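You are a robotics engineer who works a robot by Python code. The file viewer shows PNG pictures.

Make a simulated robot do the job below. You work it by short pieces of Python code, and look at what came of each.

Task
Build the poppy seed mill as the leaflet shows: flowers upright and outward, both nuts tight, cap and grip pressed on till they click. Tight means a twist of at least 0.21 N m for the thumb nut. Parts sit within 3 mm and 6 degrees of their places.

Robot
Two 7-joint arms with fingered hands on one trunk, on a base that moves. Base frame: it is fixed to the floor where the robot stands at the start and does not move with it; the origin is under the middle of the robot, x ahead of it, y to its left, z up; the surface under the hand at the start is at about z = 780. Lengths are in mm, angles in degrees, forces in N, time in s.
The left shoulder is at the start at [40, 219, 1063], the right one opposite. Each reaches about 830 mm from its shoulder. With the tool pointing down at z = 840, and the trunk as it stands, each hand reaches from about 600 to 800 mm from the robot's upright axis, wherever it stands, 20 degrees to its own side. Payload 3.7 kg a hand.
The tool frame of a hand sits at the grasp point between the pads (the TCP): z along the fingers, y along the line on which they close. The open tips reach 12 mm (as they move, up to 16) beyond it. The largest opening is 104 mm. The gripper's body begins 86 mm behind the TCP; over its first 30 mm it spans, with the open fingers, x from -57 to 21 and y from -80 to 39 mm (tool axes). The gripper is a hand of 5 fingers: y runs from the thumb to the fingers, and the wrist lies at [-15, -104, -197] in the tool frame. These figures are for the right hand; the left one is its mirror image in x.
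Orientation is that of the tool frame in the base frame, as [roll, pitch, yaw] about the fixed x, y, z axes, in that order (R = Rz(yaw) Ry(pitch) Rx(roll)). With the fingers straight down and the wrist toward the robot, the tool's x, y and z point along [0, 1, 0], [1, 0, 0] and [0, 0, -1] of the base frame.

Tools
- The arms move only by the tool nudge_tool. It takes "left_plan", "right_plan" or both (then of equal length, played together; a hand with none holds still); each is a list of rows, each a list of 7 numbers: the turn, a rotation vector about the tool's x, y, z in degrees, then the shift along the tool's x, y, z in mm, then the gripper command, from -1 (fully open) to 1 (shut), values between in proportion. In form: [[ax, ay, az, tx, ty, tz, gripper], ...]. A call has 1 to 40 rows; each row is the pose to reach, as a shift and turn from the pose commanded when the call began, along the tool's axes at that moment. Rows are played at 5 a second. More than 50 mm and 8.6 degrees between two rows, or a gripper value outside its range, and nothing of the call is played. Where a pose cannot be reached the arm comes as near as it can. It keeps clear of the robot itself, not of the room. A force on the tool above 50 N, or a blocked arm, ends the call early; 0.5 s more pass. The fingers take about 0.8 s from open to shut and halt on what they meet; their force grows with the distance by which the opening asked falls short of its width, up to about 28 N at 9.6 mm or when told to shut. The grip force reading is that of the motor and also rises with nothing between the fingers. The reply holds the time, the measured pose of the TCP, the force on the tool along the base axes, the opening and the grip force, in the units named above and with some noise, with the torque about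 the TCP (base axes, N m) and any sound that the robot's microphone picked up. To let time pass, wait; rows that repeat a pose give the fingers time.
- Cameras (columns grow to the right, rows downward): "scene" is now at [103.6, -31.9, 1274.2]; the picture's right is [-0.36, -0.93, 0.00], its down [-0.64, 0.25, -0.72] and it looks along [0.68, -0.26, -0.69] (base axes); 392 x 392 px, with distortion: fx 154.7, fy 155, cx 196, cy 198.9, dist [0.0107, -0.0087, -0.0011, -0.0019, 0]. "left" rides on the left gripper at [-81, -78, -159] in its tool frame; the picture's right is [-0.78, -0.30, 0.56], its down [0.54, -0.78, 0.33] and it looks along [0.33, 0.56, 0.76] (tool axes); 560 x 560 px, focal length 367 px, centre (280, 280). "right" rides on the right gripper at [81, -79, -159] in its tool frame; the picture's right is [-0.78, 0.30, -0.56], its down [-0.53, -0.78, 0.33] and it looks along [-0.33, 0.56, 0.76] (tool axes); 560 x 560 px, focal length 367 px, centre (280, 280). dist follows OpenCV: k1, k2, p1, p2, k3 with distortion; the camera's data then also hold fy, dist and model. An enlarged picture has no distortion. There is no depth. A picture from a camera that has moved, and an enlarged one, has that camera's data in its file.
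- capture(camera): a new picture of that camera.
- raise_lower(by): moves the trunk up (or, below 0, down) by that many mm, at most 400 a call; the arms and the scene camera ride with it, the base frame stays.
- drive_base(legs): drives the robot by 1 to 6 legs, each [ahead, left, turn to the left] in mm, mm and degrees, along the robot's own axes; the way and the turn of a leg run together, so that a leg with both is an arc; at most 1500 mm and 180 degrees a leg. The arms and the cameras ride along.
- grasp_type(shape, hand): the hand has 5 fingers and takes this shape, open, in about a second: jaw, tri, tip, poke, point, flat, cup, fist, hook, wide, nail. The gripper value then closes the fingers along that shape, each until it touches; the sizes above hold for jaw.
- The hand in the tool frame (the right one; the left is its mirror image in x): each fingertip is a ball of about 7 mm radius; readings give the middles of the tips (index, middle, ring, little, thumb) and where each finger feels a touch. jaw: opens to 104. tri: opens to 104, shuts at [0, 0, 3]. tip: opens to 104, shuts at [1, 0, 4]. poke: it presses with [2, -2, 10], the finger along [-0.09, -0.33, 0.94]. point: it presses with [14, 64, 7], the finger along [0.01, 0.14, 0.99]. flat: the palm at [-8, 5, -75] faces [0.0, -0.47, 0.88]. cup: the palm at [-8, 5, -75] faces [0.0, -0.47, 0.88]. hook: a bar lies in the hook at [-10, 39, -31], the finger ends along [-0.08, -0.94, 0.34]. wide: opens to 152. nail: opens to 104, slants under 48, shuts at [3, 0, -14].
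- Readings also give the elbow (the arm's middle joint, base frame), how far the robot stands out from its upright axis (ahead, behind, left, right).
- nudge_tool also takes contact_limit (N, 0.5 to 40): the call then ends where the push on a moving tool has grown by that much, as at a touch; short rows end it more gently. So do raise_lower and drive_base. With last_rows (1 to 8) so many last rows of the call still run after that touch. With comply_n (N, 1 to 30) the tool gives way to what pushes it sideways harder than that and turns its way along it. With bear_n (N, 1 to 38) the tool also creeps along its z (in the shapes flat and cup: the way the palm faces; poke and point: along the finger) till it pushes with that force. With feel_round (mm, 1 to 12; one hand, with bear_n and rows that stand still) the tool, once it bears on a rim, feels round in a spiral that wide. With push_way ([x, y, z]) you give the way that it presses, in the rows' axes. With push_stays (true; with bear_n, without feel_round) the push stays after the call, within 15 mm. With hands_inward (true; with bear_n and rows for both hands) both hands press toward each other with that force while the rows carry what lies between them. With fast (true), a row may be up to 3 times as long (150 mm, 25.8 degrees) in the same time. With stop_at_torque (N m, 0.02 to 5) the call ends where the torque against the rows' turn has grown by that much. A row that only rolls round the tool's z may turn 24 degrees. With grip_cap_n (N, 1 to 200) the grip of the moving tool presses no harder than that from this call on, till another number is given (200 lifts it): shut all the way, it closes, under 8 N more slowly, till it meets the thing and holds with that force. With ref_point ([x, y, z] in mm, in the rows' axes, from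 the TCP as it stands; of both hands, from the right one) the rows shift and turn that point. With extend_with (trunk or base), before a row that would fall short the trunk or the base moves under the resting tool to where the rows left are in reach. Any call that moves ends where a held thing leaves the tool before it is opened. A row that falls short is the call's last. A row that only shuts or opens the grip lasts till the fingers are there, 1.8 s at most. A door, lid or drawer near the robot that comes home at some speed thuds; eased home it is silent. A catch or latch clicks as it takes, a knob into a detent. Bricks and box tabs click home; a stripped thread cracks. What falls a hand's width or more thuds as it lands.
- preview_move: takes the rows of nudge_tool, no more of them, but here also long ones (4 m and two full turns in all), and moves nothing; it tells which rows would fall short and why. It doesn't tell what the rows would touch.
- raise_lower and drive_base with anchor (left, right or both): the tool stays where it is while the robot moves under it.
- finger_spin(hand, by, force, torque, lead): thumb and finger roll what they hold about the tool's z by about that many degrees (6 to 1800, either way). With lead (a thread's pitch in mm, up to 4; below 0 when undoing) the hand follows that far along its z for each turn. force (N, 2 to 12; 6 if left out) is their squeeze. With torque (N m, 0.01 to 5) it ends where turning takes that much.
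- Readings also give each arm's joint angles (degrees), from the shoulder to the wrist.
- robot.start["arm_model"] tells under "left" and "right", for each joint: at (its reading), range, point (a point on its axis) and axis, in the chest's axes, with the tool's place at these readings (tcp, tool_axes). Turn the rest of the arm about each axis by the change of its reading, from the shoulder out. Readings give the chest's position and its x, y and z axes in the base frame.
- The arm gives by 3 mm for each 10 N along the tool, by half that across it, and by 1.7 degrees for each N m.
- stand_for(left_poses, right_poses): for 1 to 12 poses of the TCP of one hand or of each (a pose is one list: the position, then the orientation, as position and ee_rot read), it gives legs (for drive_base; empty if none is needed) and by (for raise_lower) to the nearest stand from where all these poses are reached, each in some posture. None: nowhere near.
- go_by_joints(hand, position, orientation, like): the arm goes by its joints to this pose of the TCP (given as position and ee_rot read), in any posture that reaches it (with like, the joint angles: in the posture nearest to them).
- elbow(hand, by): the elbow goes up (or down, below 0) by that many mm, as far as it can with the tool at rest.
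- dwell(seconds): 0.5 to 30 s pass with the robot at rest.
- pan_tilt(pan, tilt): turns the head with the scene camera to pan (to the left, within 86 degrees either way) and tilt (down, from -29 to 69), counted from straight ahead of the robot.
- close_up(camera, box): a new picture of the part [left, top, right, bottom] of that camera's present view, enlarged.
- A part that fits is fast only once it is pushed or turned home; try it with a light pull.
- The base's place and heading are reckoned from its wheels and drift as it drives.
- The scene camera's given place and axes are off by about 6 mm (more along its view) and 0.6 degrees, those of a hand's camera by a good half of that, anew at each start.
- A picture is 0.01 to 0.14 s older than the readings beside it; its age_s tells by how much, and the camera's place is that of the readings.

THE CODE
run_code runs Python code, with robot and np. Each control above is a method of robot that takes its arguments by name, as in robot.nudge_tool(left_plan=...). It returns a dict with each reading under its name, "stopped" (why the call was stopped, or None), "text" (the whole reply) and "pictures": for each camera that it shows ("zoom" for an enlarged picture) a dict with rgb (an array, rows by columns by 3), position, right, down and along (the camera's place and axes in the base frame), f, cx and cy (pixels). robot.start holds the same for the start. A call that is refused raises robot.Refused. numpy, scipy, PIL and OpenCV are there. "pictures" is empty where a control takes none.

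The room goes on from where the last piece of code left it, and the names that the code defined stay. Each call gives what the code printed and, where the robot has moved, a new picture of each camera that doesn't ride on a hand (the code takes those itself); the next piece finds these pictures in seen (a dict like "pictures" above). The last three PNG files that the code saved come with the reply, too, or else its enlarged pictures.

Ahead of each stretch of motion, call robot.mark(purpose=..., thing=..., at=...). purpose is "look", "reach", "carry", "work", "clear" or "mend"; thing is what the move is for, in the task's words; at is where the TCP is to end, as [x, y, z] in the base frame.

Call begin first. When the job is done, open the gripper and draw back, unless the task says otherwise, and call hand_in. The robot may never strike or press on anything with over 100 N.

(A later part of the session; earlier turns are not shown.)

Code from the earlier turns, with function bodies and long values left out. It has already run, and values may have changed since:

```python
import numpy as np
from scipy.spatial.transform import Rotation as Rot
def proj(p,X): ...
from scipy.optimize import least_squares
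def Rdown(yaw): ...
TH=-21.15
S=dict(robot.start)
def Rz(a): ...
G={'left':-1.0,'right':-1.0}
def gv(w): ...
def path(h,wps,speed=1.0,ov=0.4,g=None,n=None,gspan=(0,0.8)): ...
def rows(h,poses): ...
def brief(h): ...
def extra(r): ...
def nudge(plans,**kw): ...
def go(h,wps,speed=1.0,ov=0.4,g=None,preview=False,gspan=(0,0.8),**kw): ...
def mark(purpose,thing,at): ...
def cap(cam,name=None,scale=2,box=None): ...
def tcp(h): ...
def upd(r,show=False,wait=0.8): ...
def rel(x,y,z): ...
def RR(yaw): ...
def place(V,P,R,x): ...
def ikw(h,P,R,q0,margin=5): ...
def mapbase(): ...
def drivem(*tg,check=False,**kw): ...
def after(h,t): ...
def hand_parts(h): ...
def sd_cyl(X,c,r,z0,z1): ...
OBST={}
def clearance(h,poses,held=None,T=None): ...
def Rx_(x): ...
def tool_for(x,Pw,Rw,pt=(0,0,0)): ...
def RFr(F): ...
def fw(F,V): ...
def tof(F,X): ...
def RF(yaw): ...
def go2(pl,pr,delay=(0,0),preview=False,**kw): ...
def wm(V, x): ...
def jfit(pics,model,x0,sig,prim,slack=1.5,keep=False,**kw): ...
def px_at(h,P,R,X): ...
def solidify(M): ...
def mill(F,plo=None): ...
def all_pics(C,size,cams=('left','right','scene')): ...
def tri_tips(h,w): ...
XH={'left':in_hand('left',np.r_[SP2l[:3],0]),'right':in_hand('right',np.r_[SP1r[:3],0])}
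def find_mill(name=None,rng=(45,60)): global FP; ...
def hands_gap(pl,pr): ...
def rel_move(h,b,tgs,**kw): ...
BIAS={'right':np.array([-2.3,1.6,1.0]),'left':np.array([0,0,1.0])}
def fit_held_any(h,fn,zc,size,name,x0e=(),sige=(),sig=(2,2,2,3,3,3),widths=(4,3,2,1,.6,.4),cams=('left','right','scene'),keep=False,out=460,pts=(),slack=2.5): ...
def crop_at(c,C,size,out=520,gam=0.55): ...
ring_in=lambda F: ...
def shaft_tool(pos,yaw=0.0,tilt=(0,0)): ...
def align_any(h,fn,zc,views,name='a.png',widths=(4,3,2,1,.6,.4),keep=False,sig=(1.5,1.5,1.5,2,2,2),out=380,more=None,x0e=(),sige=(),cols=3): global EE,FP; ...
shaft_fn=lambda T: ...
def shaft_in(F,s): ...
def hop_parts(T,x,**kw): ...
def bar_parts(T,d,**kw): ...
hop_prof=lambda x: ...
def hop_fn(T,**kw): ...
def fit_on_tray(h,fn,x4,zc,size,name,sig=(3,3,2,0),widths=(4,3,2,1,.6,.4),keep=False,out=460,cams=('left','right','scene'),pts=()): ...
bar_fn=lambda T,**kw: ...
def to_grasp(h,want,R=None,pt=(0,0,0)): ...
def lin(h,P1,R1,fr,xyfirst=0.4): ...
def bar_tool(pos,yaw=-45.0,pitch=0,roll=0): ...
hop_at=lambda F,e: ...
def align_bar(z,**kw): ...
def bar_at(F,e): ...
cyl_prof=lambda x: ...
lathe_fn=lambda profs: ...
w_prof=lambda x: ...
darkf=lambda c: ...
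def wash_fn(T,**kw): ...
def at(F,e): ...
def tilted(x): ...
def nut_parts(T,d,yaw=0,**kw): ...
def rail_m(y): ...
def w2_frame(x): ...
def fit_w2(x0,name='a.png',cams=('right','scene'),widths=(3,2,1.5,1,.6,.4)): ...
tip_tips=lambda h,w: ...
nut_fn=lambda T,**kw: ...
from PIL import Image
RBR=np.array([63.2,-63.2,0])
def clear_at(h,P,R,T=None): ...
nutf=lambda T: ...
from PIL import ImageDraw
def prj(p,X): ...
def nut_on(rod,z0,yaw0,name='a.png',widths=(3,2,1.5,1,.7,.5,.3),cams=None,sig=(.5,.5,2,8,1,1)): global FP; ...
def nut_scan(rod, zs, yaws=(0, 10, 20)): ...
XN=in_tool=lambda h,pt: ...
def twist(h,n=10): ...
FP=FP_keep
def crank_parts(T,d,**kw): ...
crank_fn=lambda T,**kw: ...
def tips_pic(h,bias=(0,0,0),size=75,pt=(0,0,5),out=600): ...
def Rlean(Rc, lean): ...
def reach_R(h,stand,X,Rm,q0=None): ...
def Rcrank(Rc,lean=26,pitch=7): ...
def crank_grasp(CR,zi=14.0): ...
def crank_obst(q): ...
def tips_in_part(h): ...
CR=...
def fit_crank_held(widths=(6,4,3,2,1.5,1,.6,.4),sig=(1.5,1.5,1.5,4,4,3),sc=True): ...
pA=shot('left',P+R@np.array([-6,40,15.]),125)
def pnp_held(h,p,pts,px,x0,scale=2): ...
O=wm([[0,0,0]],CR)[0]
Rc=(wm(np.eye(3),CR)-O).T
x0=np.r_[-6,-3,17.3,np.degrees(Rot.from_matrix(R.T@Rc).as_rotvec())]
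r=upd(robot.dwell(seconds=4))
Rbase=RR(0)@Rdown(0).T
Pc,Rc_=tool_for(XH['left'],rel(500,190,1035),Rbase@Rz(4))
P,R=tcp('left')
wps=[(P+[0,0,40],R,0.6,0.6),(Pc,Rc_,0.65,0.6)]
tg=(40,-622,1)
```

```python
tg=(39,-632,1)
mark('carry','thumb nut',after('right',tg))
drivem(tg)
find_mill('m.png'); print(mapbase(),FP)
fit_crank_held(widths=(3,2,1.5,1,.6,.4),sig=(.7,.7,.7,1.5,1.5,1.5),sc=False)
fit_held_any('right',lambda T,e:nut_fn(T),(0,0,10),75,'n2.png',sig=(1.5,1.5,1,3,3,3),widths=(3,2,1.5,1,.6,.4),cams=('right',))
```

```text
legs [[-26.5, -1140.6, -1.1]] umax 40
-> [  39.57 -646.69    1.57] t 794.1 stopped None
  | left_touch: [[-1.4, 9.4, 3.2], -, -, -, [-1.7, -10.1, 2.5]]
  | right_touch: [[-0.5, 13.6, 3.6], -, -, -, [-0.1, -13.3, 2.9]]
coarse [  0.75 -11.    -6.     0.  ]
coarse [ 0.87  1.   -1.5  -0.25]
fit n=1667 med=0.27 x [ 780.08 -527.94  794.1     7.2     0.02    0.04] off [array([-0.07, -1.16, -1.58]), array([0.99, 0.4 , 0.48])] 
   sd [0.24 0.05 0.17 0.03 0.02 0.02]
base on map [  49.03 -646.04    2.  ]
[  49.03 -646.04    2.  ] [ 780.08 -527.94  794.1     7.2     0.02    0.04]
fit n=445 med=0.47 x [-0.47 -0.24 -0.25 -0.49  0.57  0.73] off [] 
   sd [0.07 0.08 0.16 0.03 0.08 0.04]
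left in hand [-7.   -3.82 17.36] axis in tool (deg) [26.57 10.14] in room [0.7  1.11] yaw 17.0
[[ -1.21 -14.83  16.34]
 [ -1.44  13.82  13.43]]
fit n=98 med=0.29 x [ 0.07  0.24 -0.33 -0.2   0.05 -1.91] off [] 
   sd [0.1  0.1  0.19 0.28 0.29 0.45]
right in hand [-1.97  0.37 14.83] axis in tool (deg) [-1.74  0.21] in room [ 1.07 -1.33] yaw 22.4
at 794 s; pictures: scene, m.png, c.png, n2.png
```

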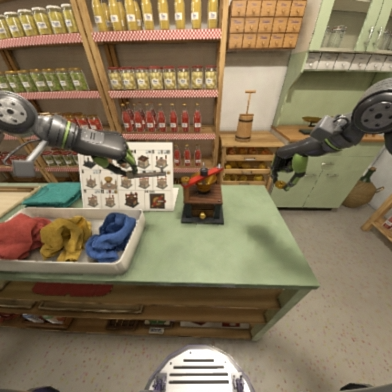

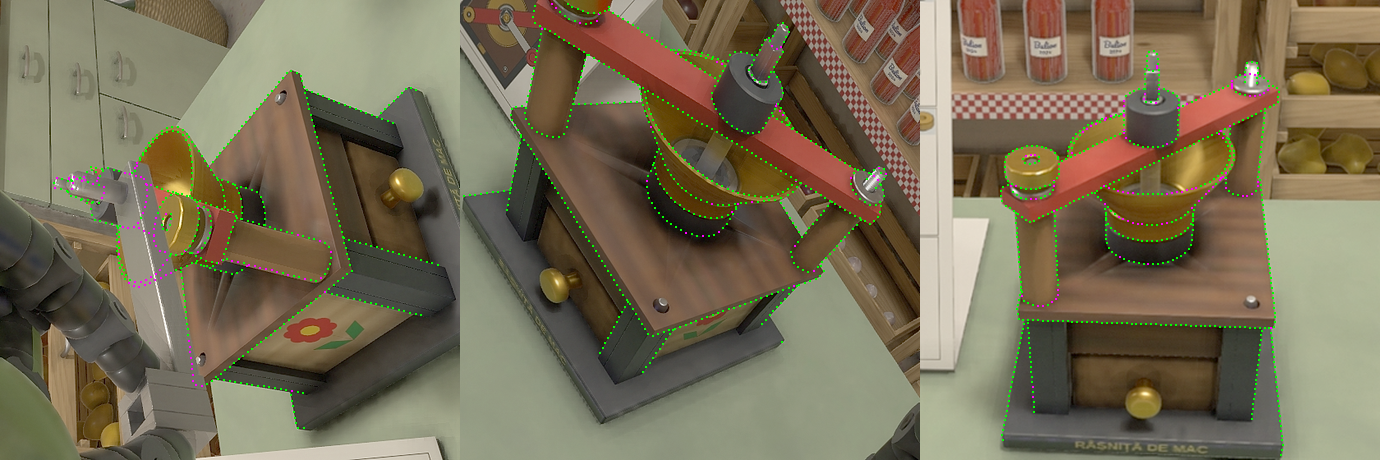

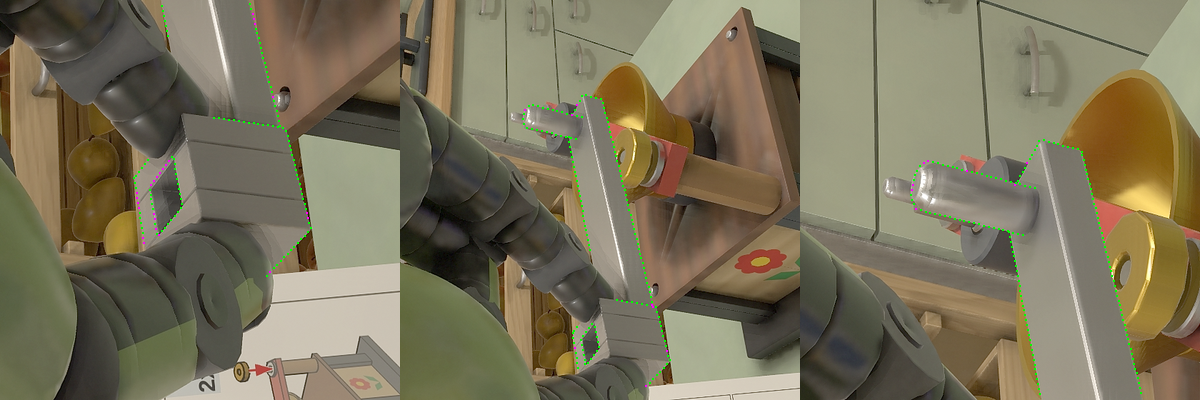

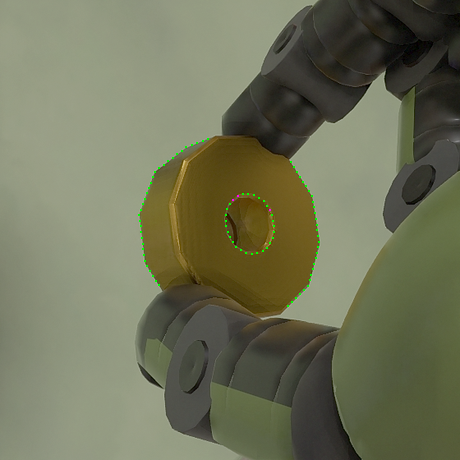

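```python
Rh=RF(20); Ph=fw(FP,RBR+[0,0,193])-Rh@XH['right'][:3]
pr=path('right',[(Ph+[0,0,20],Rh,0.8,0.5),(Ph,Rh,0.6,0.6)])
print(tof(FP,tcp('left')[0][None]),tof(FP,tcp('right')[0][None]))
def crank_pose(pos,yaw=-3,tilt=(0,0)): return tool_for(XH['left'],fw(FP,pos),RFr(FP)@Rot.from_rotvec(np.radians([tilt[0],tilt[1],0])).as_matrix()@Rz(yaw))
for pos in ((-105,75,255),(-115,95,260),(-120,60,250)):
    Po,Ro=crank_pose(pos); pl=path('left',[(Po,Ro,0.6)])
    print(pos,len(pl),len(pr),hands_gap(pl,pr),[hands_gap([(Po,Ro)],[(Ph,RF(y))]) for y in (-30,0,45)])
    print(px_at('left',Po,Ro,np.r_[fw(FP,[RBR+[0,0,175],RBR+[0,0,205],[0,0,223],[0,0,193]]),place(np.array([[-8,-100,0],[-8,-50,0.]]),Po,Ro,XH['left'])]).tolist())
    go2(pl,pr,preview=True)
clearance('right',pr); clearance('left',pl)
print(ikw('right',Ph,Rh,S['right_joint angles'])[:2],ikw('right',Ph,RF(-20),S['right_joint angles'])[:2])
```

```text
[[-153.44  207.8   259.09]] [[-153.95 -217.19  236.28]]
(-105, 75, 255) 9 14 49.9 [np.float64(48.8), np.float64(45.3), np.float64(94.5)]
[[274.0, 340.0, 430.0], [250.0, 338.0, 418.0], [265.0, 351.0, 329.0], [295.0, 354.0, 342.0], [283.0, 224.0, 262.0], [296.0, 275.0, 229.0]]
14 every row is in reach
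(-115, 95, 260) 8 14 70.8 [np.float64(68.2), np.float64(62.1), np.float64(115.8)]
[[271.0, 332.0, 452.0], [249.0, 329.0, 440.0], [263.0, 340.0, 351.0], [291.0, 343.0, 364.0], [283.0, 224.0, 262.0], [296.0, 275.0, 229.0]]
14 every row is in reach
(-120, 60, 250) 10 14 49.9 [np.float64(50.5), np.float64(56.2), np.float64(86.7)]
[[267.0, 358.0, 427.0], [243.0, 356.0, 415.0], [256.0, 374.0, 326.0], [286.0, 376.0, 338.0], [283.0, 224.0, 262.0], [296.0, 275.0, 229.0]]
14 every row is in reach
clearance {('hand', 'rodBR'): (14.0, 14), ('hand', 'bar'): (26.6, 14), ('hand', 'spacers'): (37.4, 14)}
clearance {}
(array([ 98.15,  11.44, -70.43,  43.51,  70.31, -74.6 ,  15.2 ]), np.float64(4.0257159660863525e-13)) (array([101.22,   2.1 , -77.28,  37.09,  55.07, -86.62,  55.86]), np.float64(4.3158323020022057e-13))
at 794 s; pictures: scene
```

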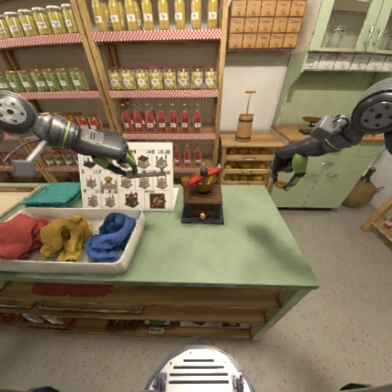

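```python
p=cap('left'); im=Image.fromarray((255*(p['rgb']/255)**.7).astype(np.uint8)).resize((1120,1120),Image.LANCZOS); d=ImageDraw.Draw(im)
for pos in ((-105,75,255),(-115,95,260),(-120,60,250),(-120,120,290),(-110,80,275)):
    Po,Ro=crank_pose(pos); q=px_at('left',Po,Ro,fw(FP,[RBR+[0,0,172],RBR+[0,0,205]]))[:,:2]*2; d.line([tuple(q[0]),tuple(q[1])],fill=(255,0,0),width=3); d.text(tuple(q[0]+[4,-4]),str(pos),fill=(255,255,0))
im.save('t.png')
```

```text
at 794 s; pictures: t.png
```

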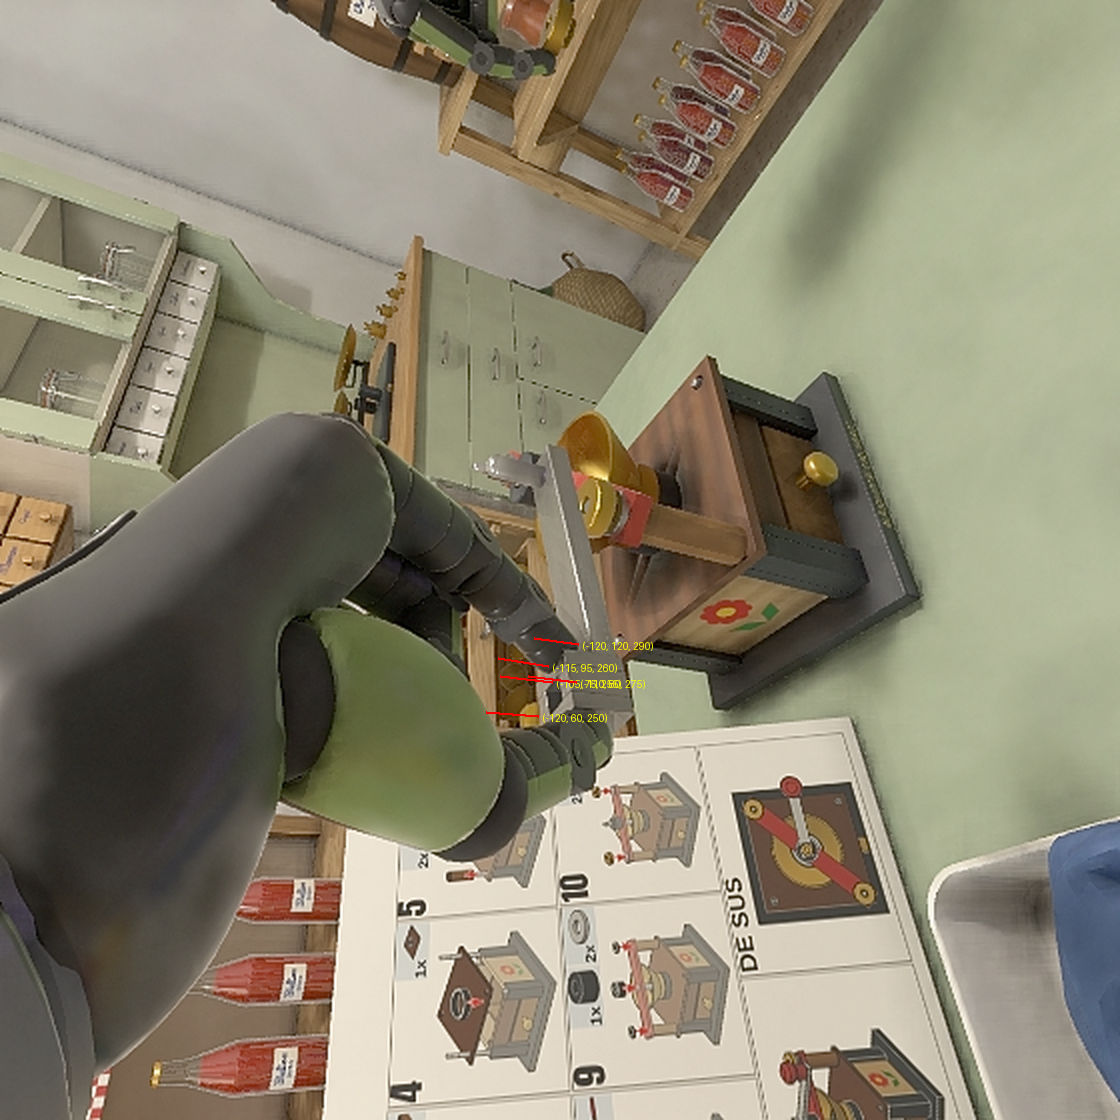

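```python
Po,Ro=crank_pose((-108,77,246)); pl=path('left',[(Po,Ro,0.5)])
print(hands_gap(pl,pr)); clearance('left',pl)
mark('carry','thumb nut',Ph)
go2(pl,pr)
def held_crank(F=None,e=None):
    P,R=tcp('left'); return [dict(m,nofit=True) for m in crank_fn(lambda V:place(V,P,R,XH['left']))]
HC=held_crank()
b=align_any('right',nut_fn,(0,0,10),[(RBR+[0,0,192],70,None),(np.array([10,-10,150]),230,None)],sig=(1,1,.7,2,2,2),widths=(4,3,2,1.5,1,.7,.5,.3),more=lambda F,e:[dict(m) for m in HC])
```

```text
55.6
clearance {}
left t=797.9 uvz=[ 660.71 -465.79 1058.09] yaw=-87.0 zaxis=[ 27.5  -7.6 -49.7] F=[-0.45  1.44 -1.7 ] M=[0.015, 0.017, 0.03] w=13.9 gf=15.9 stop=None
right t=797.9 uvz=[ 851.6  -580.45 1003.01] yaw=27.3 zaxis=[  0.2   0.1 -57.3] F=[ 0.45 -0.04 -0.8 ] M=[0.026, -0.011, -0.01] w=22.6 gf=7.9 stop=None
  | left_touch: [[-1.0, 9.8, 3.0], -, -, -, [-1.4, -10.1, 2.2]]
  | right_touch: [[1.0, 13.6, 3.9], -, -, -, [-0.8, -14.2, 2.8]]
  | left joints allow a turn about the tool's z of: [130.0, -30.0]
  | right joints allow a turn about the tool's z of: [50.0, -20.0]
fit n=2153 med=0.32 x [ 780.54 -528.06  794.17    7.42    0.22   -0.13   -0.97    0.85    1.2    -0.44    0.17    2.67] off [array([-1.55,  0.09, -1.05]), array([-1.15,  0.19,  0.38])] 
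   sd [0.05 0.03 0.08 0.02 0.01 0.02 0.05 0.05 0.1  0.16 0.17 0.34]
right origin [ 66.13 -63.14 192.91] lean deg [ 0.83 -0.94] yaw 8.73 extra []
at 798 s; pictures: scene, a.png
```

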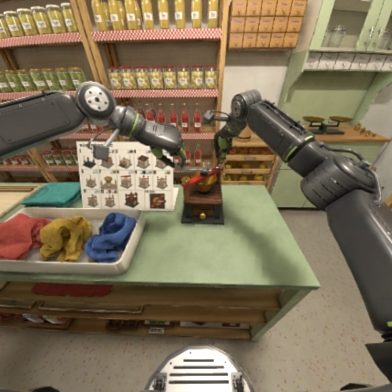

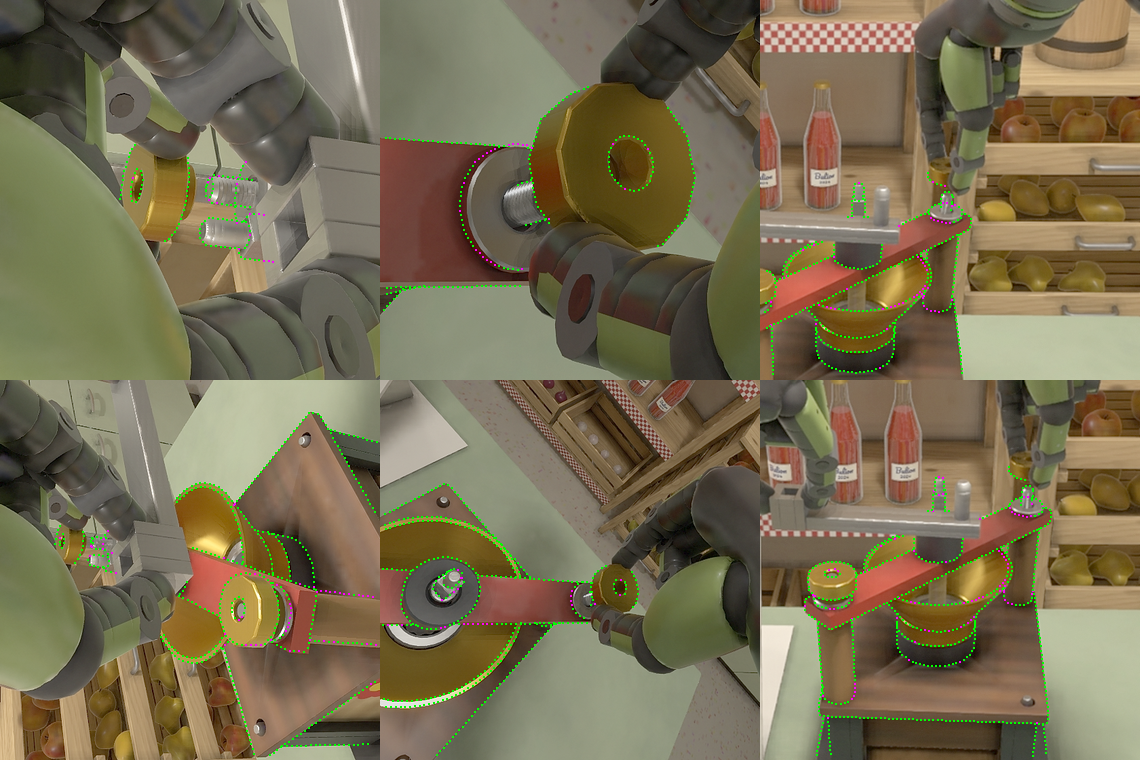

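```python
mark('carry','thumb nut',fw(FP,RBR+[0,0,192]))
rel_move('right',b,[np.array([63.7,-63.2,191]),np.array([63.6,-63.2,189.2])],contact_limit=2)
def al_nut(z,w=(3,2,1.5,1,.7,.5,.3)):
    HC=held_crank()
    return align_any('right',nut_fn,(0,0,10),[(RBR+[0,0,z],70,None),(np.array([10,-10,150]),230,None)],sig=(.7,.7,.5,1.5,1.5,2),widths=w,more=lambda F,e:[dict(m) for m in HC])
b=al_nut(190)
```

```text
right t=798.8 uvz=[ 849.14 -582.07  998.74] yaw=27.3 zaxis=[  0.3   0.1 -57.3] F=[-0.6  -0.12  0.1 ] M=[-0.019, -0.007, 0.03] w=22.6 gf=8.4 stop=None
  | left_touch: [[-1.3, 9.0, 2.6], -, -, -, [-0.8, -9.1, 3.5]]
  | right_touch: [[1.5, 13.2, 3.9], -, -, -, [-0.1, -14.2, 2.8]]
  | right joints allow a turn about the tool's z of: [60.0, -30.0]
fit n=2113 med=0.33 x [ 780.88 -527.76  793.83    7.32    0.14    0.01    0.03   -0.12   -0.11    0.1     0.08    0.38] off [array([-1.93, -0.26, -0.8 ]), array([-1.41, -0.13,  0.56])] 
   sd [0.05 0.03 0.08 0.02 0.02 0.02 0.06 0.05 0.1  0.15 0.17 0.37]
right origin [ 62.83 -64.72 189.16] lean deg [ 0.71 -1.11] yaw 9.16 extra []
at 799 s; pictures: scene, a.png
```

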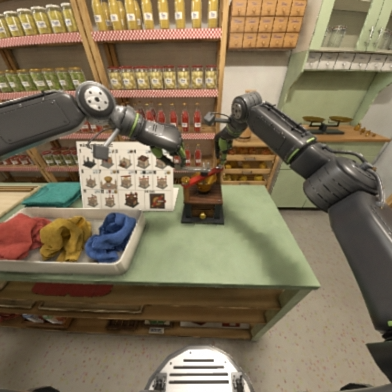

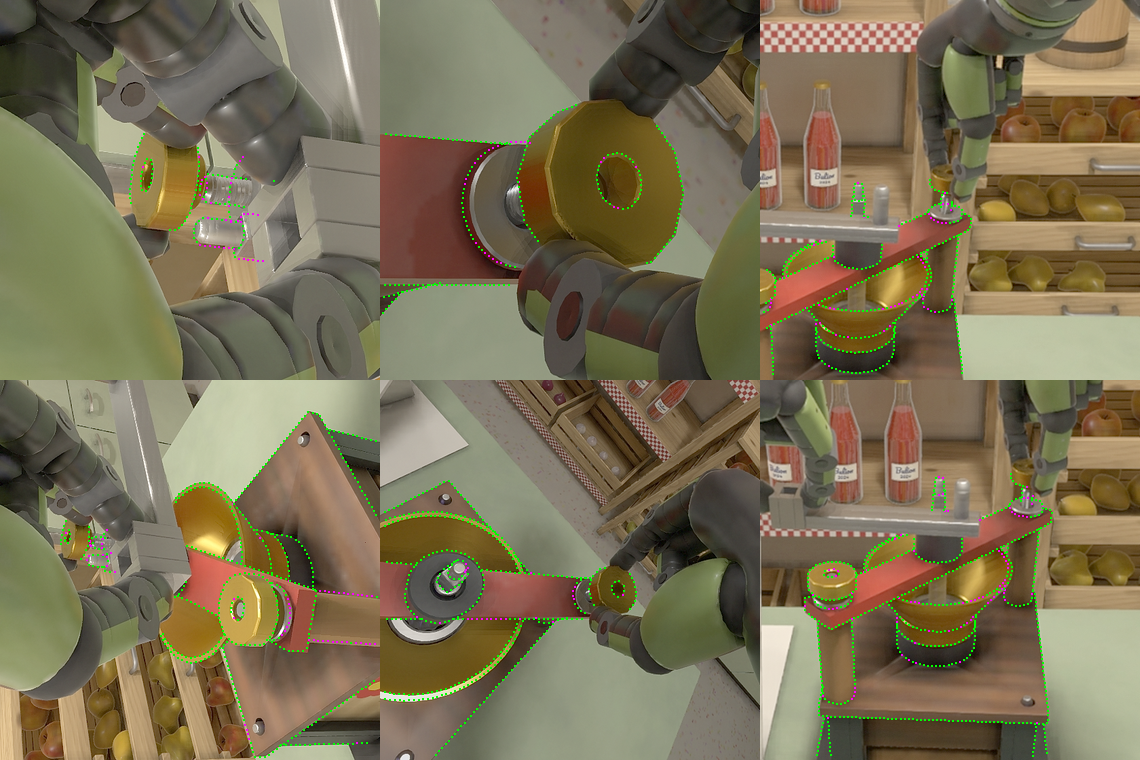

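```python
rel_move('right',b,[np.array([63.05,-63.55,188.6])],contact_limit=2)
b=al_nut(189,(2,1.5,1,.7,.5,.3))
```

```text
right t=799.4 uvz=[ 848.62 -580.13  998.18] yaw=27.3 zaxis=[  0.1   0.  -57.3] F=[ 0.45  0.5  -0.6 ] M=[-0.043, -0.027, 0.01] w=22.7 gf=8.2 stop=None
  | left_touch: [[-0.6, 8.6, 3.4], -, -, -, [-0.5, -10.7, 2.9]]
  | right_touch: [[1.1, 13.9, 4.4], -, -, -, [0.2, -14.2, 3.5]]
  | right joints allow a turn about the tool's z of: [50.0, -30.0]
fit n=2132 med=0.31 x [ 780.01 -527.77  793.95    7.41    0.19   -0.05    0.3    -0.06   -0.06    0.17    0.17   -0.38] off [array([-1.06, -0.43, -1.02]), array([-0.68, -0.07,  0.6 ])] 
   sd [0.05 0.03 0.08 0.02 0.01 0.02 0.05 0.05 0.1  0.15 0.16 0.36]
right origin [ 63.17 -62.55 188.53] lean deg [ 1.18 -1.17] yaw 8.78 extra []
at 799 s; pictures: scene, a.png
```

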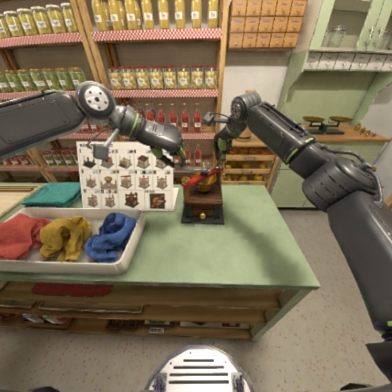

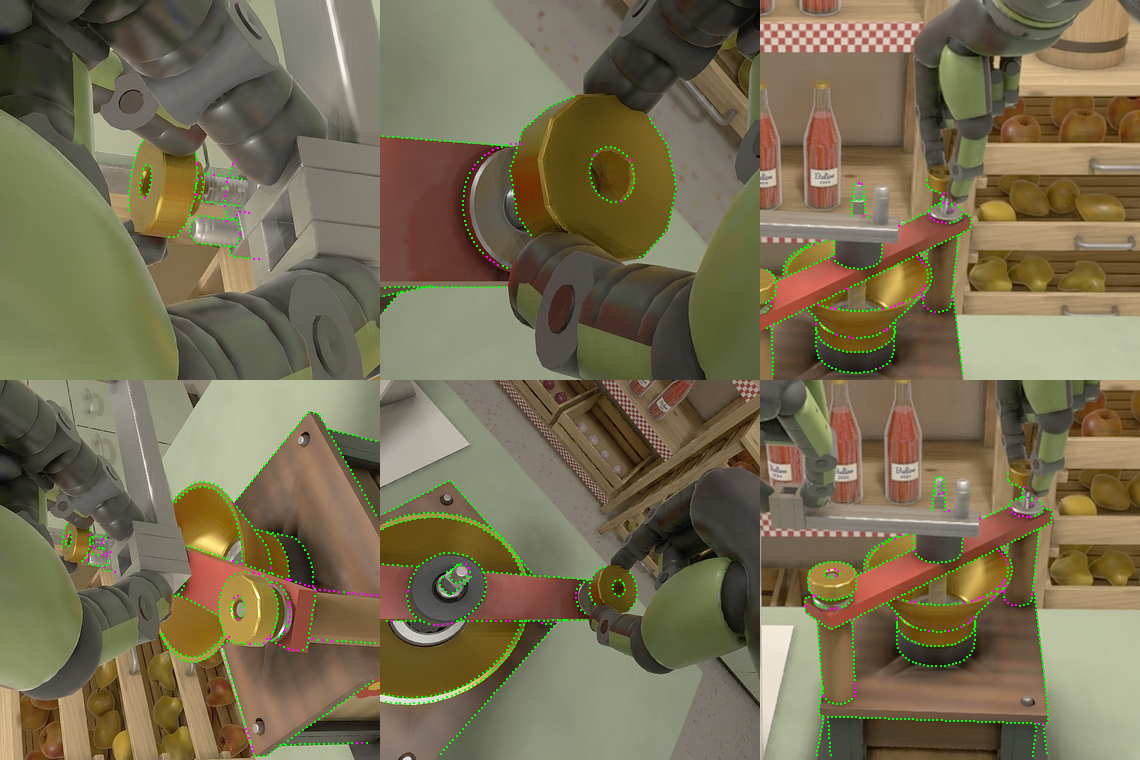

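```python
rel_move('right',b,[np.array([63.2,-63.0,z]) for z in (187,185.2,183.4,181.6,180,178.8,177.6)],contact_limit=3)
b=al_nut(184,(2,1.5,1,.7,.5,.3))
```

```text
right t=800.9 uvz=[ 846.93 -581.07  988.06] yaw=27.3 zaxis=[  0.2   0.  -57.3] F=[ 1.11 -0.64  1.4 ] M=[-0.026, 0.011, 0.04] w=23.2 gf=7.8 stop=None
  | left_touch: [[-0.3, 9.0, 3.3], -, -, -, [-2.1, -9.8, 3.0]]
  | right_touch: [[0.7, 14.3, 4.4], -, -, -, [-0.8, -13.0, 3.0]]
  | right joints allow a turn about the tool's z of: [60.0, -30.0]
fit n=2050 med=0.33 x [ 779.39 -528.44  793.74    7.26    0.2    -0.09   -0.45    0.68   -0.17   -1.72   -0.85    0.36] off [array([-0.43,  0.28, -0.71]), array([0.12, 0.59, 0.74])] 
   sd [0.06 0.03 0.09 0.02 0.01 0.02 0.06 0.06 0.11 0.17 0.17 0.38]
right origin [ 63.34 -63.   178.76] lean deg [0.01 0.4 ] yaw 9.21 extra []
at 801 s; pictures: scene, a.png
```

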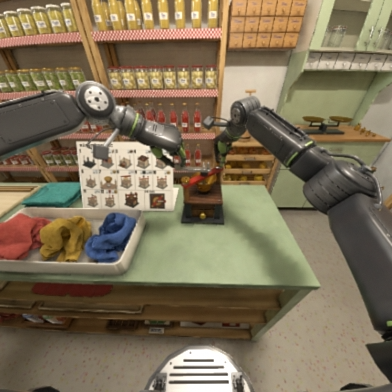

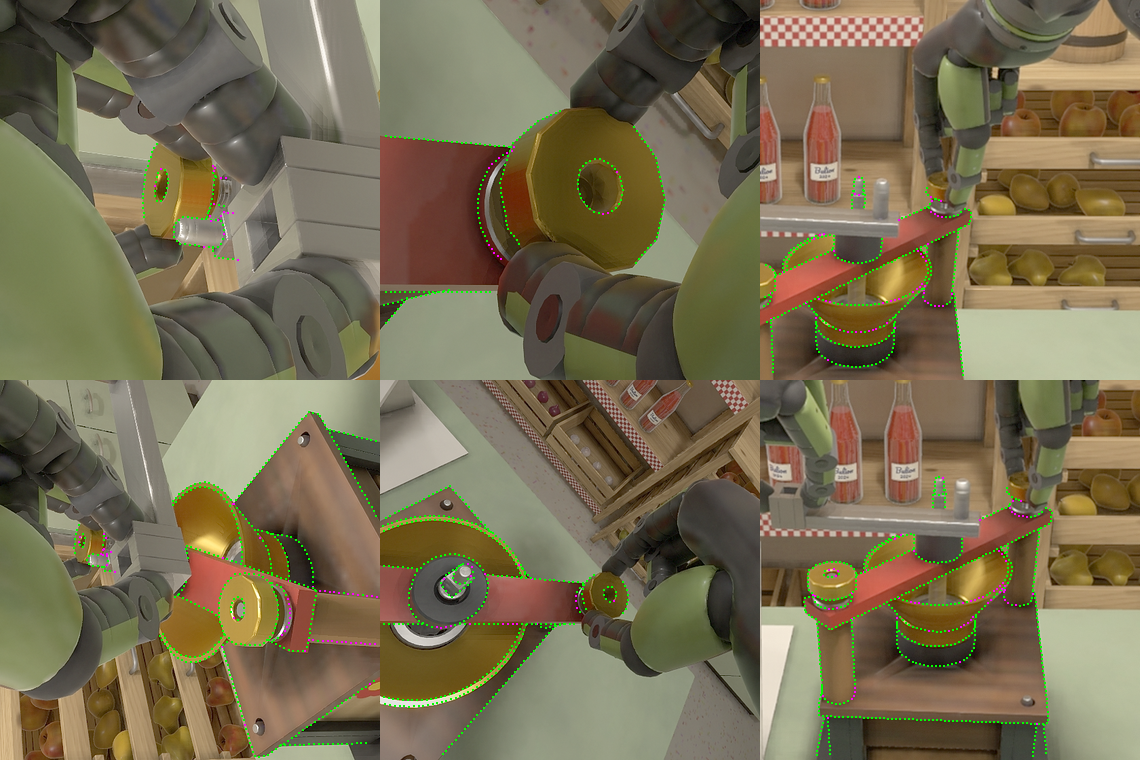

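```python
mark('work','thumb nut',tcp('right')[0]-[0,0,5])
r=upd(robot.finger_spin(hand='right',by=1020,force=6,torque=0.12,lead=1.25)); brief('right'); extra(r); print(S['right_fingertips'])
G['right']=gv(S['right_grip_width'])
def nut_on(rod,z0,yaw0,name='a.png',widths=(3,2,1.5,1,.7,.5,.3),cams=None,sig=(.5,.5,2,8,1,1),prim='right'):
    global FP
    HP=hand_parts('left')+hand_parts('right'); HC=held_crank() if HOLDC else []
    pics=all_pics(fw(FP,rod+[0,0,z0+8]),70,cams or ('left','right','scene'))+all_pics(fw(FP,[0.2*rod[0],0.2*rod[1],150]),230,('left','right','scene'))
    def nm(F,e):
        A=Rot.from_rotvec(np.radians([e[4],e[5],0])).as_matrix()@Rz(e[3])
        return nut_fn(lambda V:fw(F,(np.array(V,float)-[0,0,10])@A.T+[0,0,10]+e[:3]))
    x=jfit(pics,lambda x:solidify(mill(x[:6])+nm(x[:6],x[6:])+[dict(m) for m in HC]+HP),np.r_[FP[:4],0,0,rod[0],rod[1],z0,yaw0,0,0],np.r_[3,3,2,.5,.15,.15,sig],prim,slack=3,name=name,widths=widths,size=380,cols=3)
    FP=x[:6].copy(); print('nut',np.round(x[6:],2)); return x[6:]
HOLDC=True
e=nut_on(RBR,174.9,9,widths=(4,3,2,1.5,1,.7,.5,.3),sig=(.5,.5,2,12,1,1))
print('nut middle in tool',in_tool('right',e[:3]+[0,0,9.9])-BIAS['right'])
fit_crank_held(widths=(3,2,1.5,1,.6,.4),sig=(.7,.7,.7,1.5,1.5,1.5),sc=False)
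```

```text
right t=848.6 uvz=[ 847.74 -579.36  984.69] yaw=27.3 zaxis=[  0.2   0.  -57.3] F=[0.06 0.13 0.3 ] M=[0.02, -0.024, -0.01] w=32.5 gf=0.0 stop=None
  | left_touch: [[-2.1, 8.9, 2.7], -, -, -, [-2.4, -10.1, 3.4]]
  | fingers rolled: 1020.0
  | strokes: 24
[[5.1, 23.1, 3.9], [-8.1, -2.4, -49.8], [-25.4, -6.6, -58.5], [-37.0, -7.2, -65.1], [-5.2, -22.9, 2.8]]
fit n=2113 med=0.30 x [ 780.47 -528.09  794.48    7.38    0.19   -0.03   62.92  -62.85  175.03   21.68   -0.     -0.08] off [array([-1.35, -0.31, -1.8 ]), array([-1.05,  0.32, -0.04])] 
   sd [0.05 0.03 0.07 0.02 0.01 0.02 0.06 0.04 0.07 0.26 0.15 0.13]
nut [ 62.92 -62.85 175.03  21.68  -0.    -0.08]
nut middle in tool [-2.41 -0.29  2.57]
fit n=462 med=0.55 x [-1.6   0.25  1.13  0.3   5.95 -0.67] off [] 
   sd [0.07 0.08 0.16 0.03 0.09 0.04]
left in hand [-9.66 -3.59 17.84] axis in tool (deg) [31.65 10.27] in room [5.84 0.23] yaw 3.8
[[ -1.1  -14.07  17.4 ]
 [ -0.28  14.07  12.95]]
at 849 s; pictures: scene, a.png, c.png
```

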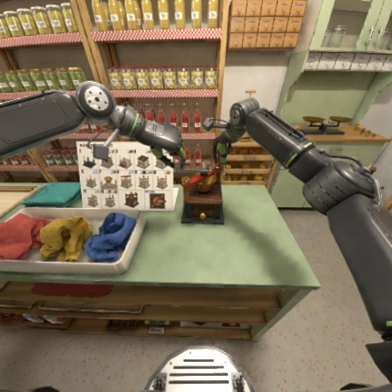

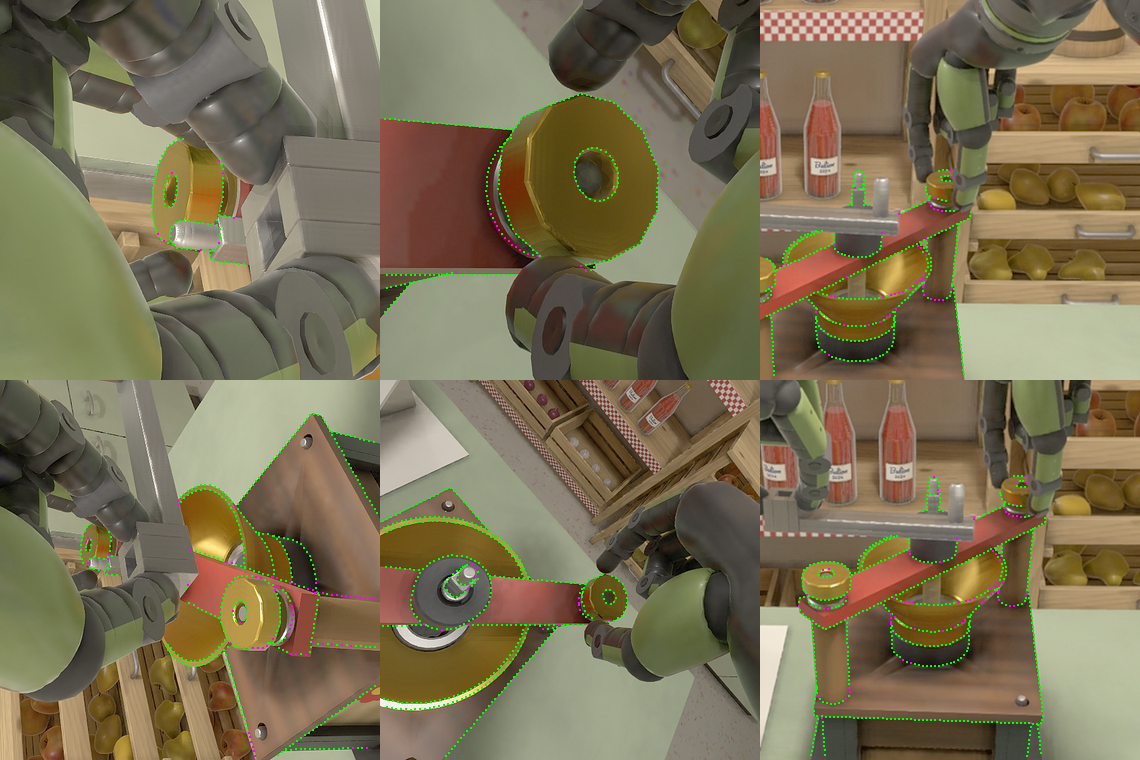

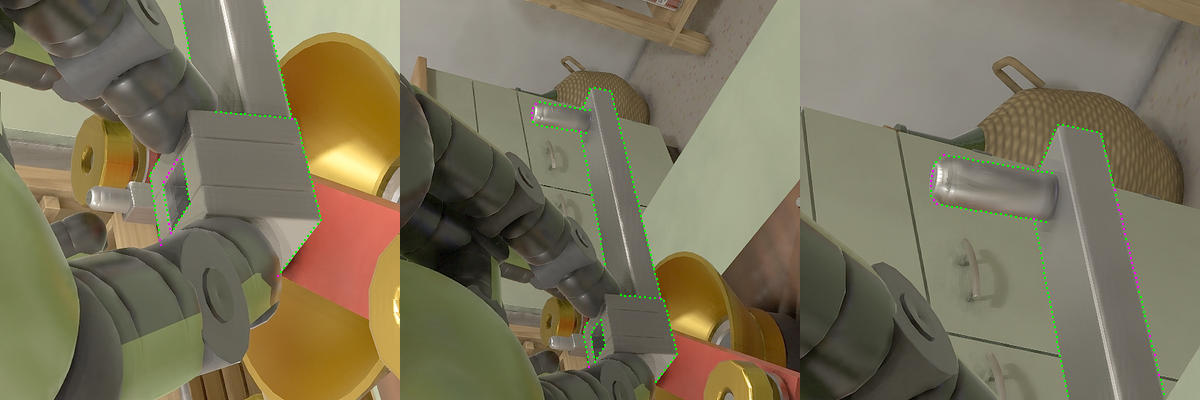

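```python
print(S['left_grip_width'],S['left_fingertips'])
r=upd(robot.finger_spin(hand='right',by=470,force=8,torque=0.07,lead=1.0)); brief('right'); extra(r); print(S['right_fingertips'])
G['right']=gv(S['right_grip_width'])
e=nut_on(RBR,173.6,15,widths=(4,3,2,1.5,1,.7,.5,.3),sig=(.5,.5,2,12,1,1))
print('nut middle in tool',in_tool('right',e[:3]+[0,0,9.9])-BIAS['right'])
print(S['left_grip_width'],S['left_fingertips'])
fit_crank_held(widths=(3,2,1.5,1,.6,.4),sig=(.7,.7,.7,1.5,3,1.5),sc=False)
```

```text
13.0 [[-2.0, 13.4, 4.4], [7.7, -3.2, -58.6], [25.0, -4.3, -65.3], [36.8, -4.6, -70.9], [-1.7, -15.1, 3.8]]
right t=862.2 uvz=[ 847.59 -580.4   983.9 ] yaw=27.2 zaxis=[  0.3   0.1 -57.3] F=[-0.22  0.02  1.4 ] M=[0.017, 0.039, -0.04] w=33.8 gf=0.1 stop=the twist at the wrist rose to the torque asked for
  | left_mean force: [0.13, 0.07, -1.27]
  | left_touch: [[-1.7, 9.2, 3.4], -, -, -, [-1.3, -10.2, 3.2]]
  | right_mean force: [-0.18, 0.81, 0.1]
  | fingers rolled: 211.0
  | strokes: 5
  | stopped: the twist at the wrist rose to the torque asked for
[[0.2, 23.9, 3.9], [-8.2, -3.4, -51.0], [-24.3, -6.0, -60.8], [-36.1, -7.1, -66.2], [0.4, -24.0, 3.7]]
fit n=2117 med=0.34 x [ 780.28 -527.52  794.48    7.31    0.24   -0.08   63.09  -62.92  174.16    4.61   -0.21   -0.11] off [array([-1.22, -0.62, -1.58]), array([-0.93, -0.34,  0.06])] 
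   sd [0.05 0.03 0.07 0.02 0.01 0.02 0.06 0.04 0.07 0.28 0.17 0.15]
nut [ 63.09 -62.92 174.16   4.61  -0.21  -0.11]
nut middle in tool [-1.18  0.32  2.64]
13.7 [[-2.3, 12.6, 3.8], [7.7, -3.2, -58.6], [25.0, -4.3, -65.3], [36.8, -4.6, -70.9], [-1.4, -14.7, 2.1]]
fit n=459 med=0.57 x [ 0.02 -0.05 -0.17  0.45  0.38 -0.42] off [] 
   sd [0.07 0.08 0.16 0.03 0.09 0.04]
left in hand [-9.7  -3.73 17.6 ] axis in tool (deg) [31.93 10.7 ] in room [ 6.25 -0.18] yaw 3.3
[[ -1.52 -13.26  17.53]
 [ -1.03  13.91  14.31]]
at 862 s; pictures: scene, a.png, c.png
```

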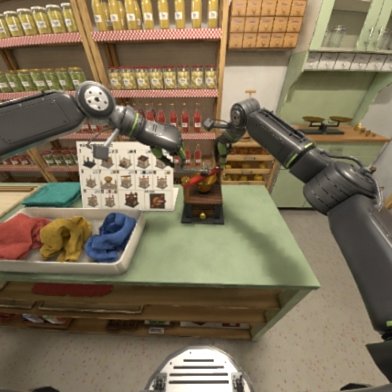

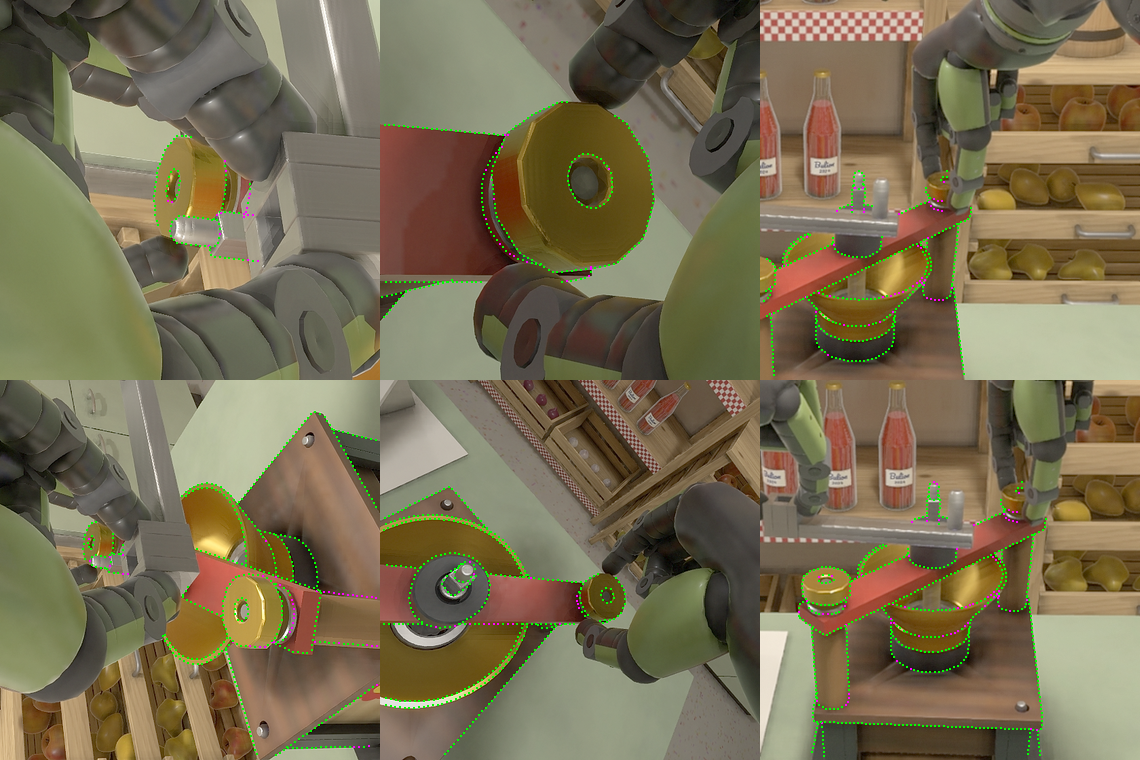

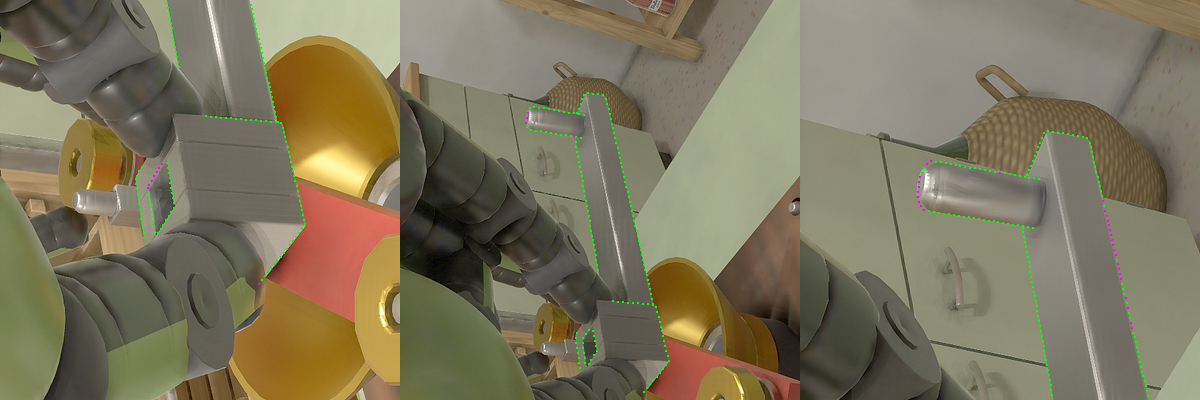

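```python
r=upd(robot.finger_spin(hand='right',by=200,force=8,torque=0.095,lead=1.0)); brief('right'); extra(r); print(S['right_fingertips'])
G['right']=gv(S['right_grip_width'])
e=nut_on(RBR,173.8,e[3],widths=(4,3,2,1.5,1,.7,.5,.3),sig=(.5,.5,2,12,1,1))
print('nut middle in tool',in_tool('right',e[:3]+[0,0,9.9])-BIAS['right'])
```

```text
right t=867.5 uvz=[ 845.92 -580.68  983.82] yaw=27.2 zaxis=[ -0.1   0.1 -57.3] F=[-0.03 -0.76 -0.5 ] M=[-0.007, 0.019, -0.01] w=34.4 gf=0.0 stop=the twist at the wrist rose to the torque asked for
  | left_mean force: [0.03, 0.12, -1.34]
  | left_touch: [[-2.4, 8.1, 2.9], -, -, -, [-1.3, -10.0, 2.9]]
  | right_mean force: [0.53, 0.71, 0.06]
  | fingers rolled: 44.0
  | strokes: 1
  | stopped: the twist at the wrist rose to the torque asked for
[[0.2, 23.9, 3.9], [-8.8, -2.1, -52.1], [-25.3, -6.2, -58.3], [-37.0, -6.5, -64.5], [1.5, -24.3, 1.5]]
fit n=2108 med=0.34 x [ 779.49 -527.95  794.76    7.28    0.25   -0.2    63.18  -62.82  173.96    1.78   -0.15    0.13] off [array([-0.3 , -0.1 , -1.72]), array([ 0.21,  0.12, -0.34])] 
   sd [0.06 0.03 0.08 0.02 0.01 0.02 0.06 0.05 0.07 0.28 0.17 0.14]
nut [ 63.18 -62.82 173.96   1.78  -0.15   0.13]
nut middle in tool [-1.62  0.96  2.36]
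at 868 s; pictures: scene, a.png
```

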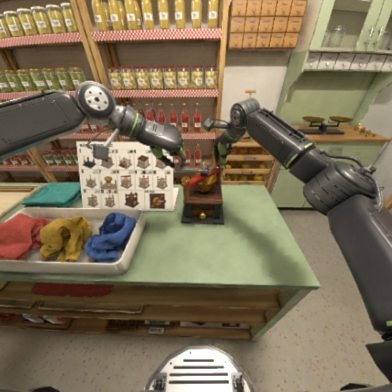

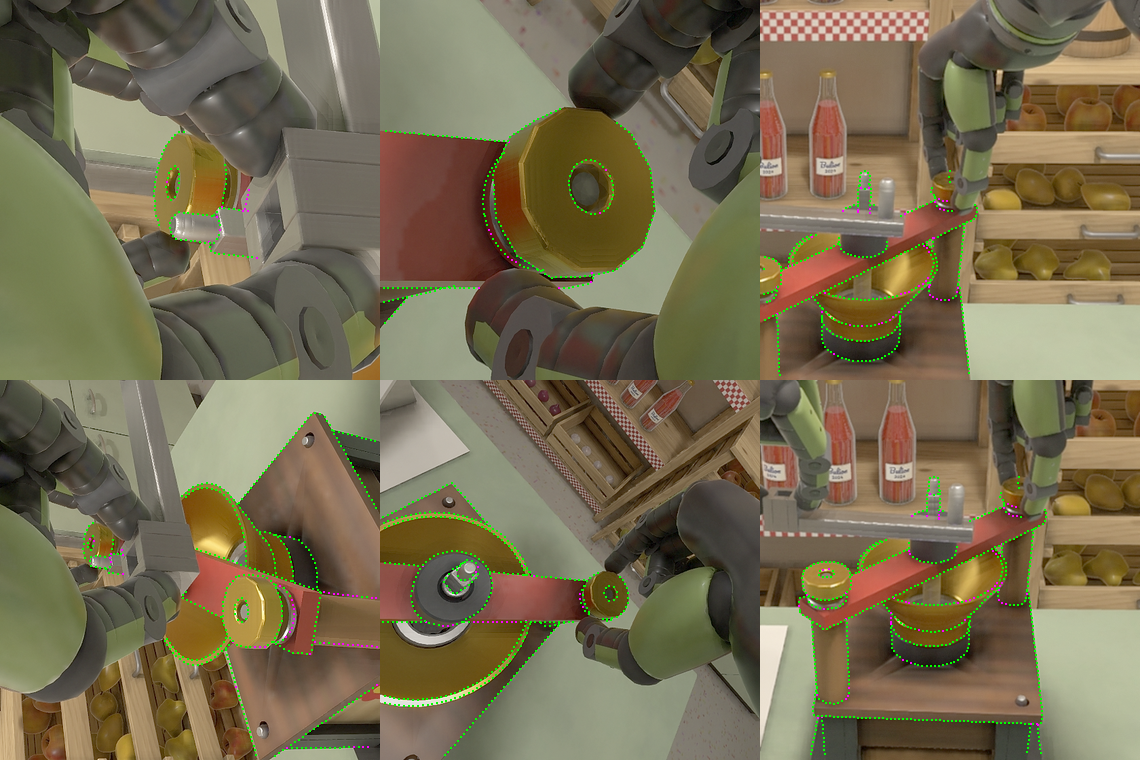

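```python
NBR=e[:3].copy(); yw=e[3]+15
Rn=RF(yw); Pn=fw(FP,NBR+[0,0,9.9])-Rn@(np.array([0,0,3.6])+BIAS['right'])
OBST['nutBR']=lambda X:sd_cyl(X,NBR[:2],15,174,189)
print(clear_at('right',Pn+[0,0,13],Rn,tri_tips('right',104)),clear_at('right',Pn,RF(-25),tri_tips('right',24)),hands_gap([(*tcp('left'),1)],[(Pn,RF(-25))]))
mark('reach','thumb nut',Pn)
P,R=tcp('right')
nudge({'right':rows('right',[(P+[0,0,7],R,G['right']),(Pn+[0,0,13],Rn,G['right'])])})
upd(robot.grasp_type(shape='tri',hand='right')); G['right']=-1
ps=[(p[0],p[1],g) for p,g in zip(lin('right',Pn,Rn,(0.25,0.55,0.85,1.0),xyfirst=0.5),(gv(85),gv(64),gv(48),gv(44)))]
nudge({'right':rows('right',ps)},contact_limit=4,grip_cap_n=20)
e=nut_on(RBR,173.9,e[3],widths=(3,2,1.5,1,.7,.5,.3),sig=(.5,.5,1,5,1,1))
print('nut middle in tool',in_tool('right',e[:3]+[0,0,9.9])-BIAS['right'],S['right_fingertips'])
```

```text
{} {'rodBR': 6.7, 'spacers': 20.5, 'hopper': 26.2, 'bar': 9.3, 'nutBR': -4.0} 54.7
right t=868.5 uvz=[ 849.02 -581.32  997.22] yaw=24.2 zaxis=[  0.5   0.2 -57.3] F=[ 0.12 -0.6  -0.6 ] M=[-0.024, 0.034, 0.0] w=33.4 gf=0.0 stop=None
  | left_touch: [[-2.3, 9.3, 3.0], -, -, -, [-2.5, -9.9, 2.8]]
  | right joints allow a turn about the tool's z of: [50.0, -30.0]
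right t=871.0 uvz=[ 848.46 -580.71  987.49] yaw=24.3 zaxis=[ -0.2   0.5 -57.3] F=[ 0.12  0.8  -0.2 ] M=[0.017, -0.015, 0.01] w=45.8 gf=0.2 stop=None
  | left_touch: [[-1.7, 8.9, 3.0], -, -, -, [-1.6, -9.8, 3.0]]
  | right joints allow a turn about the tool's z of: [50.0, -30.0]
fit n=2160 med=0.32 x [ 780.9  -527.54  795.43    7.45    0.21   -0.06   62.89  -62.88  174.42    1.92    0.08   -0.17] off [array([-1.7 , -0.78, -2.75]), array([-1.44, -0.23, -0.92])] 
   sd [0.05 0.03 0.08 0.02 0.01 0.02 0.05 0.04 0.07 0.26 0.17 0.15]
nut [ 62.89 -62.88 174.42   1.92   0.08  -0.17]
nut middle in tool [-0.54  0.46  4.98] [[7.7, 30.1, 3.7], [-9.9, 29.2, 3.9], [-24.5, -7.0, -56.5], [-35.3, -7.9, -62.5], [-0.3, -30.2, 2.6]]
at 871 s; pictures: scene, a.png
```

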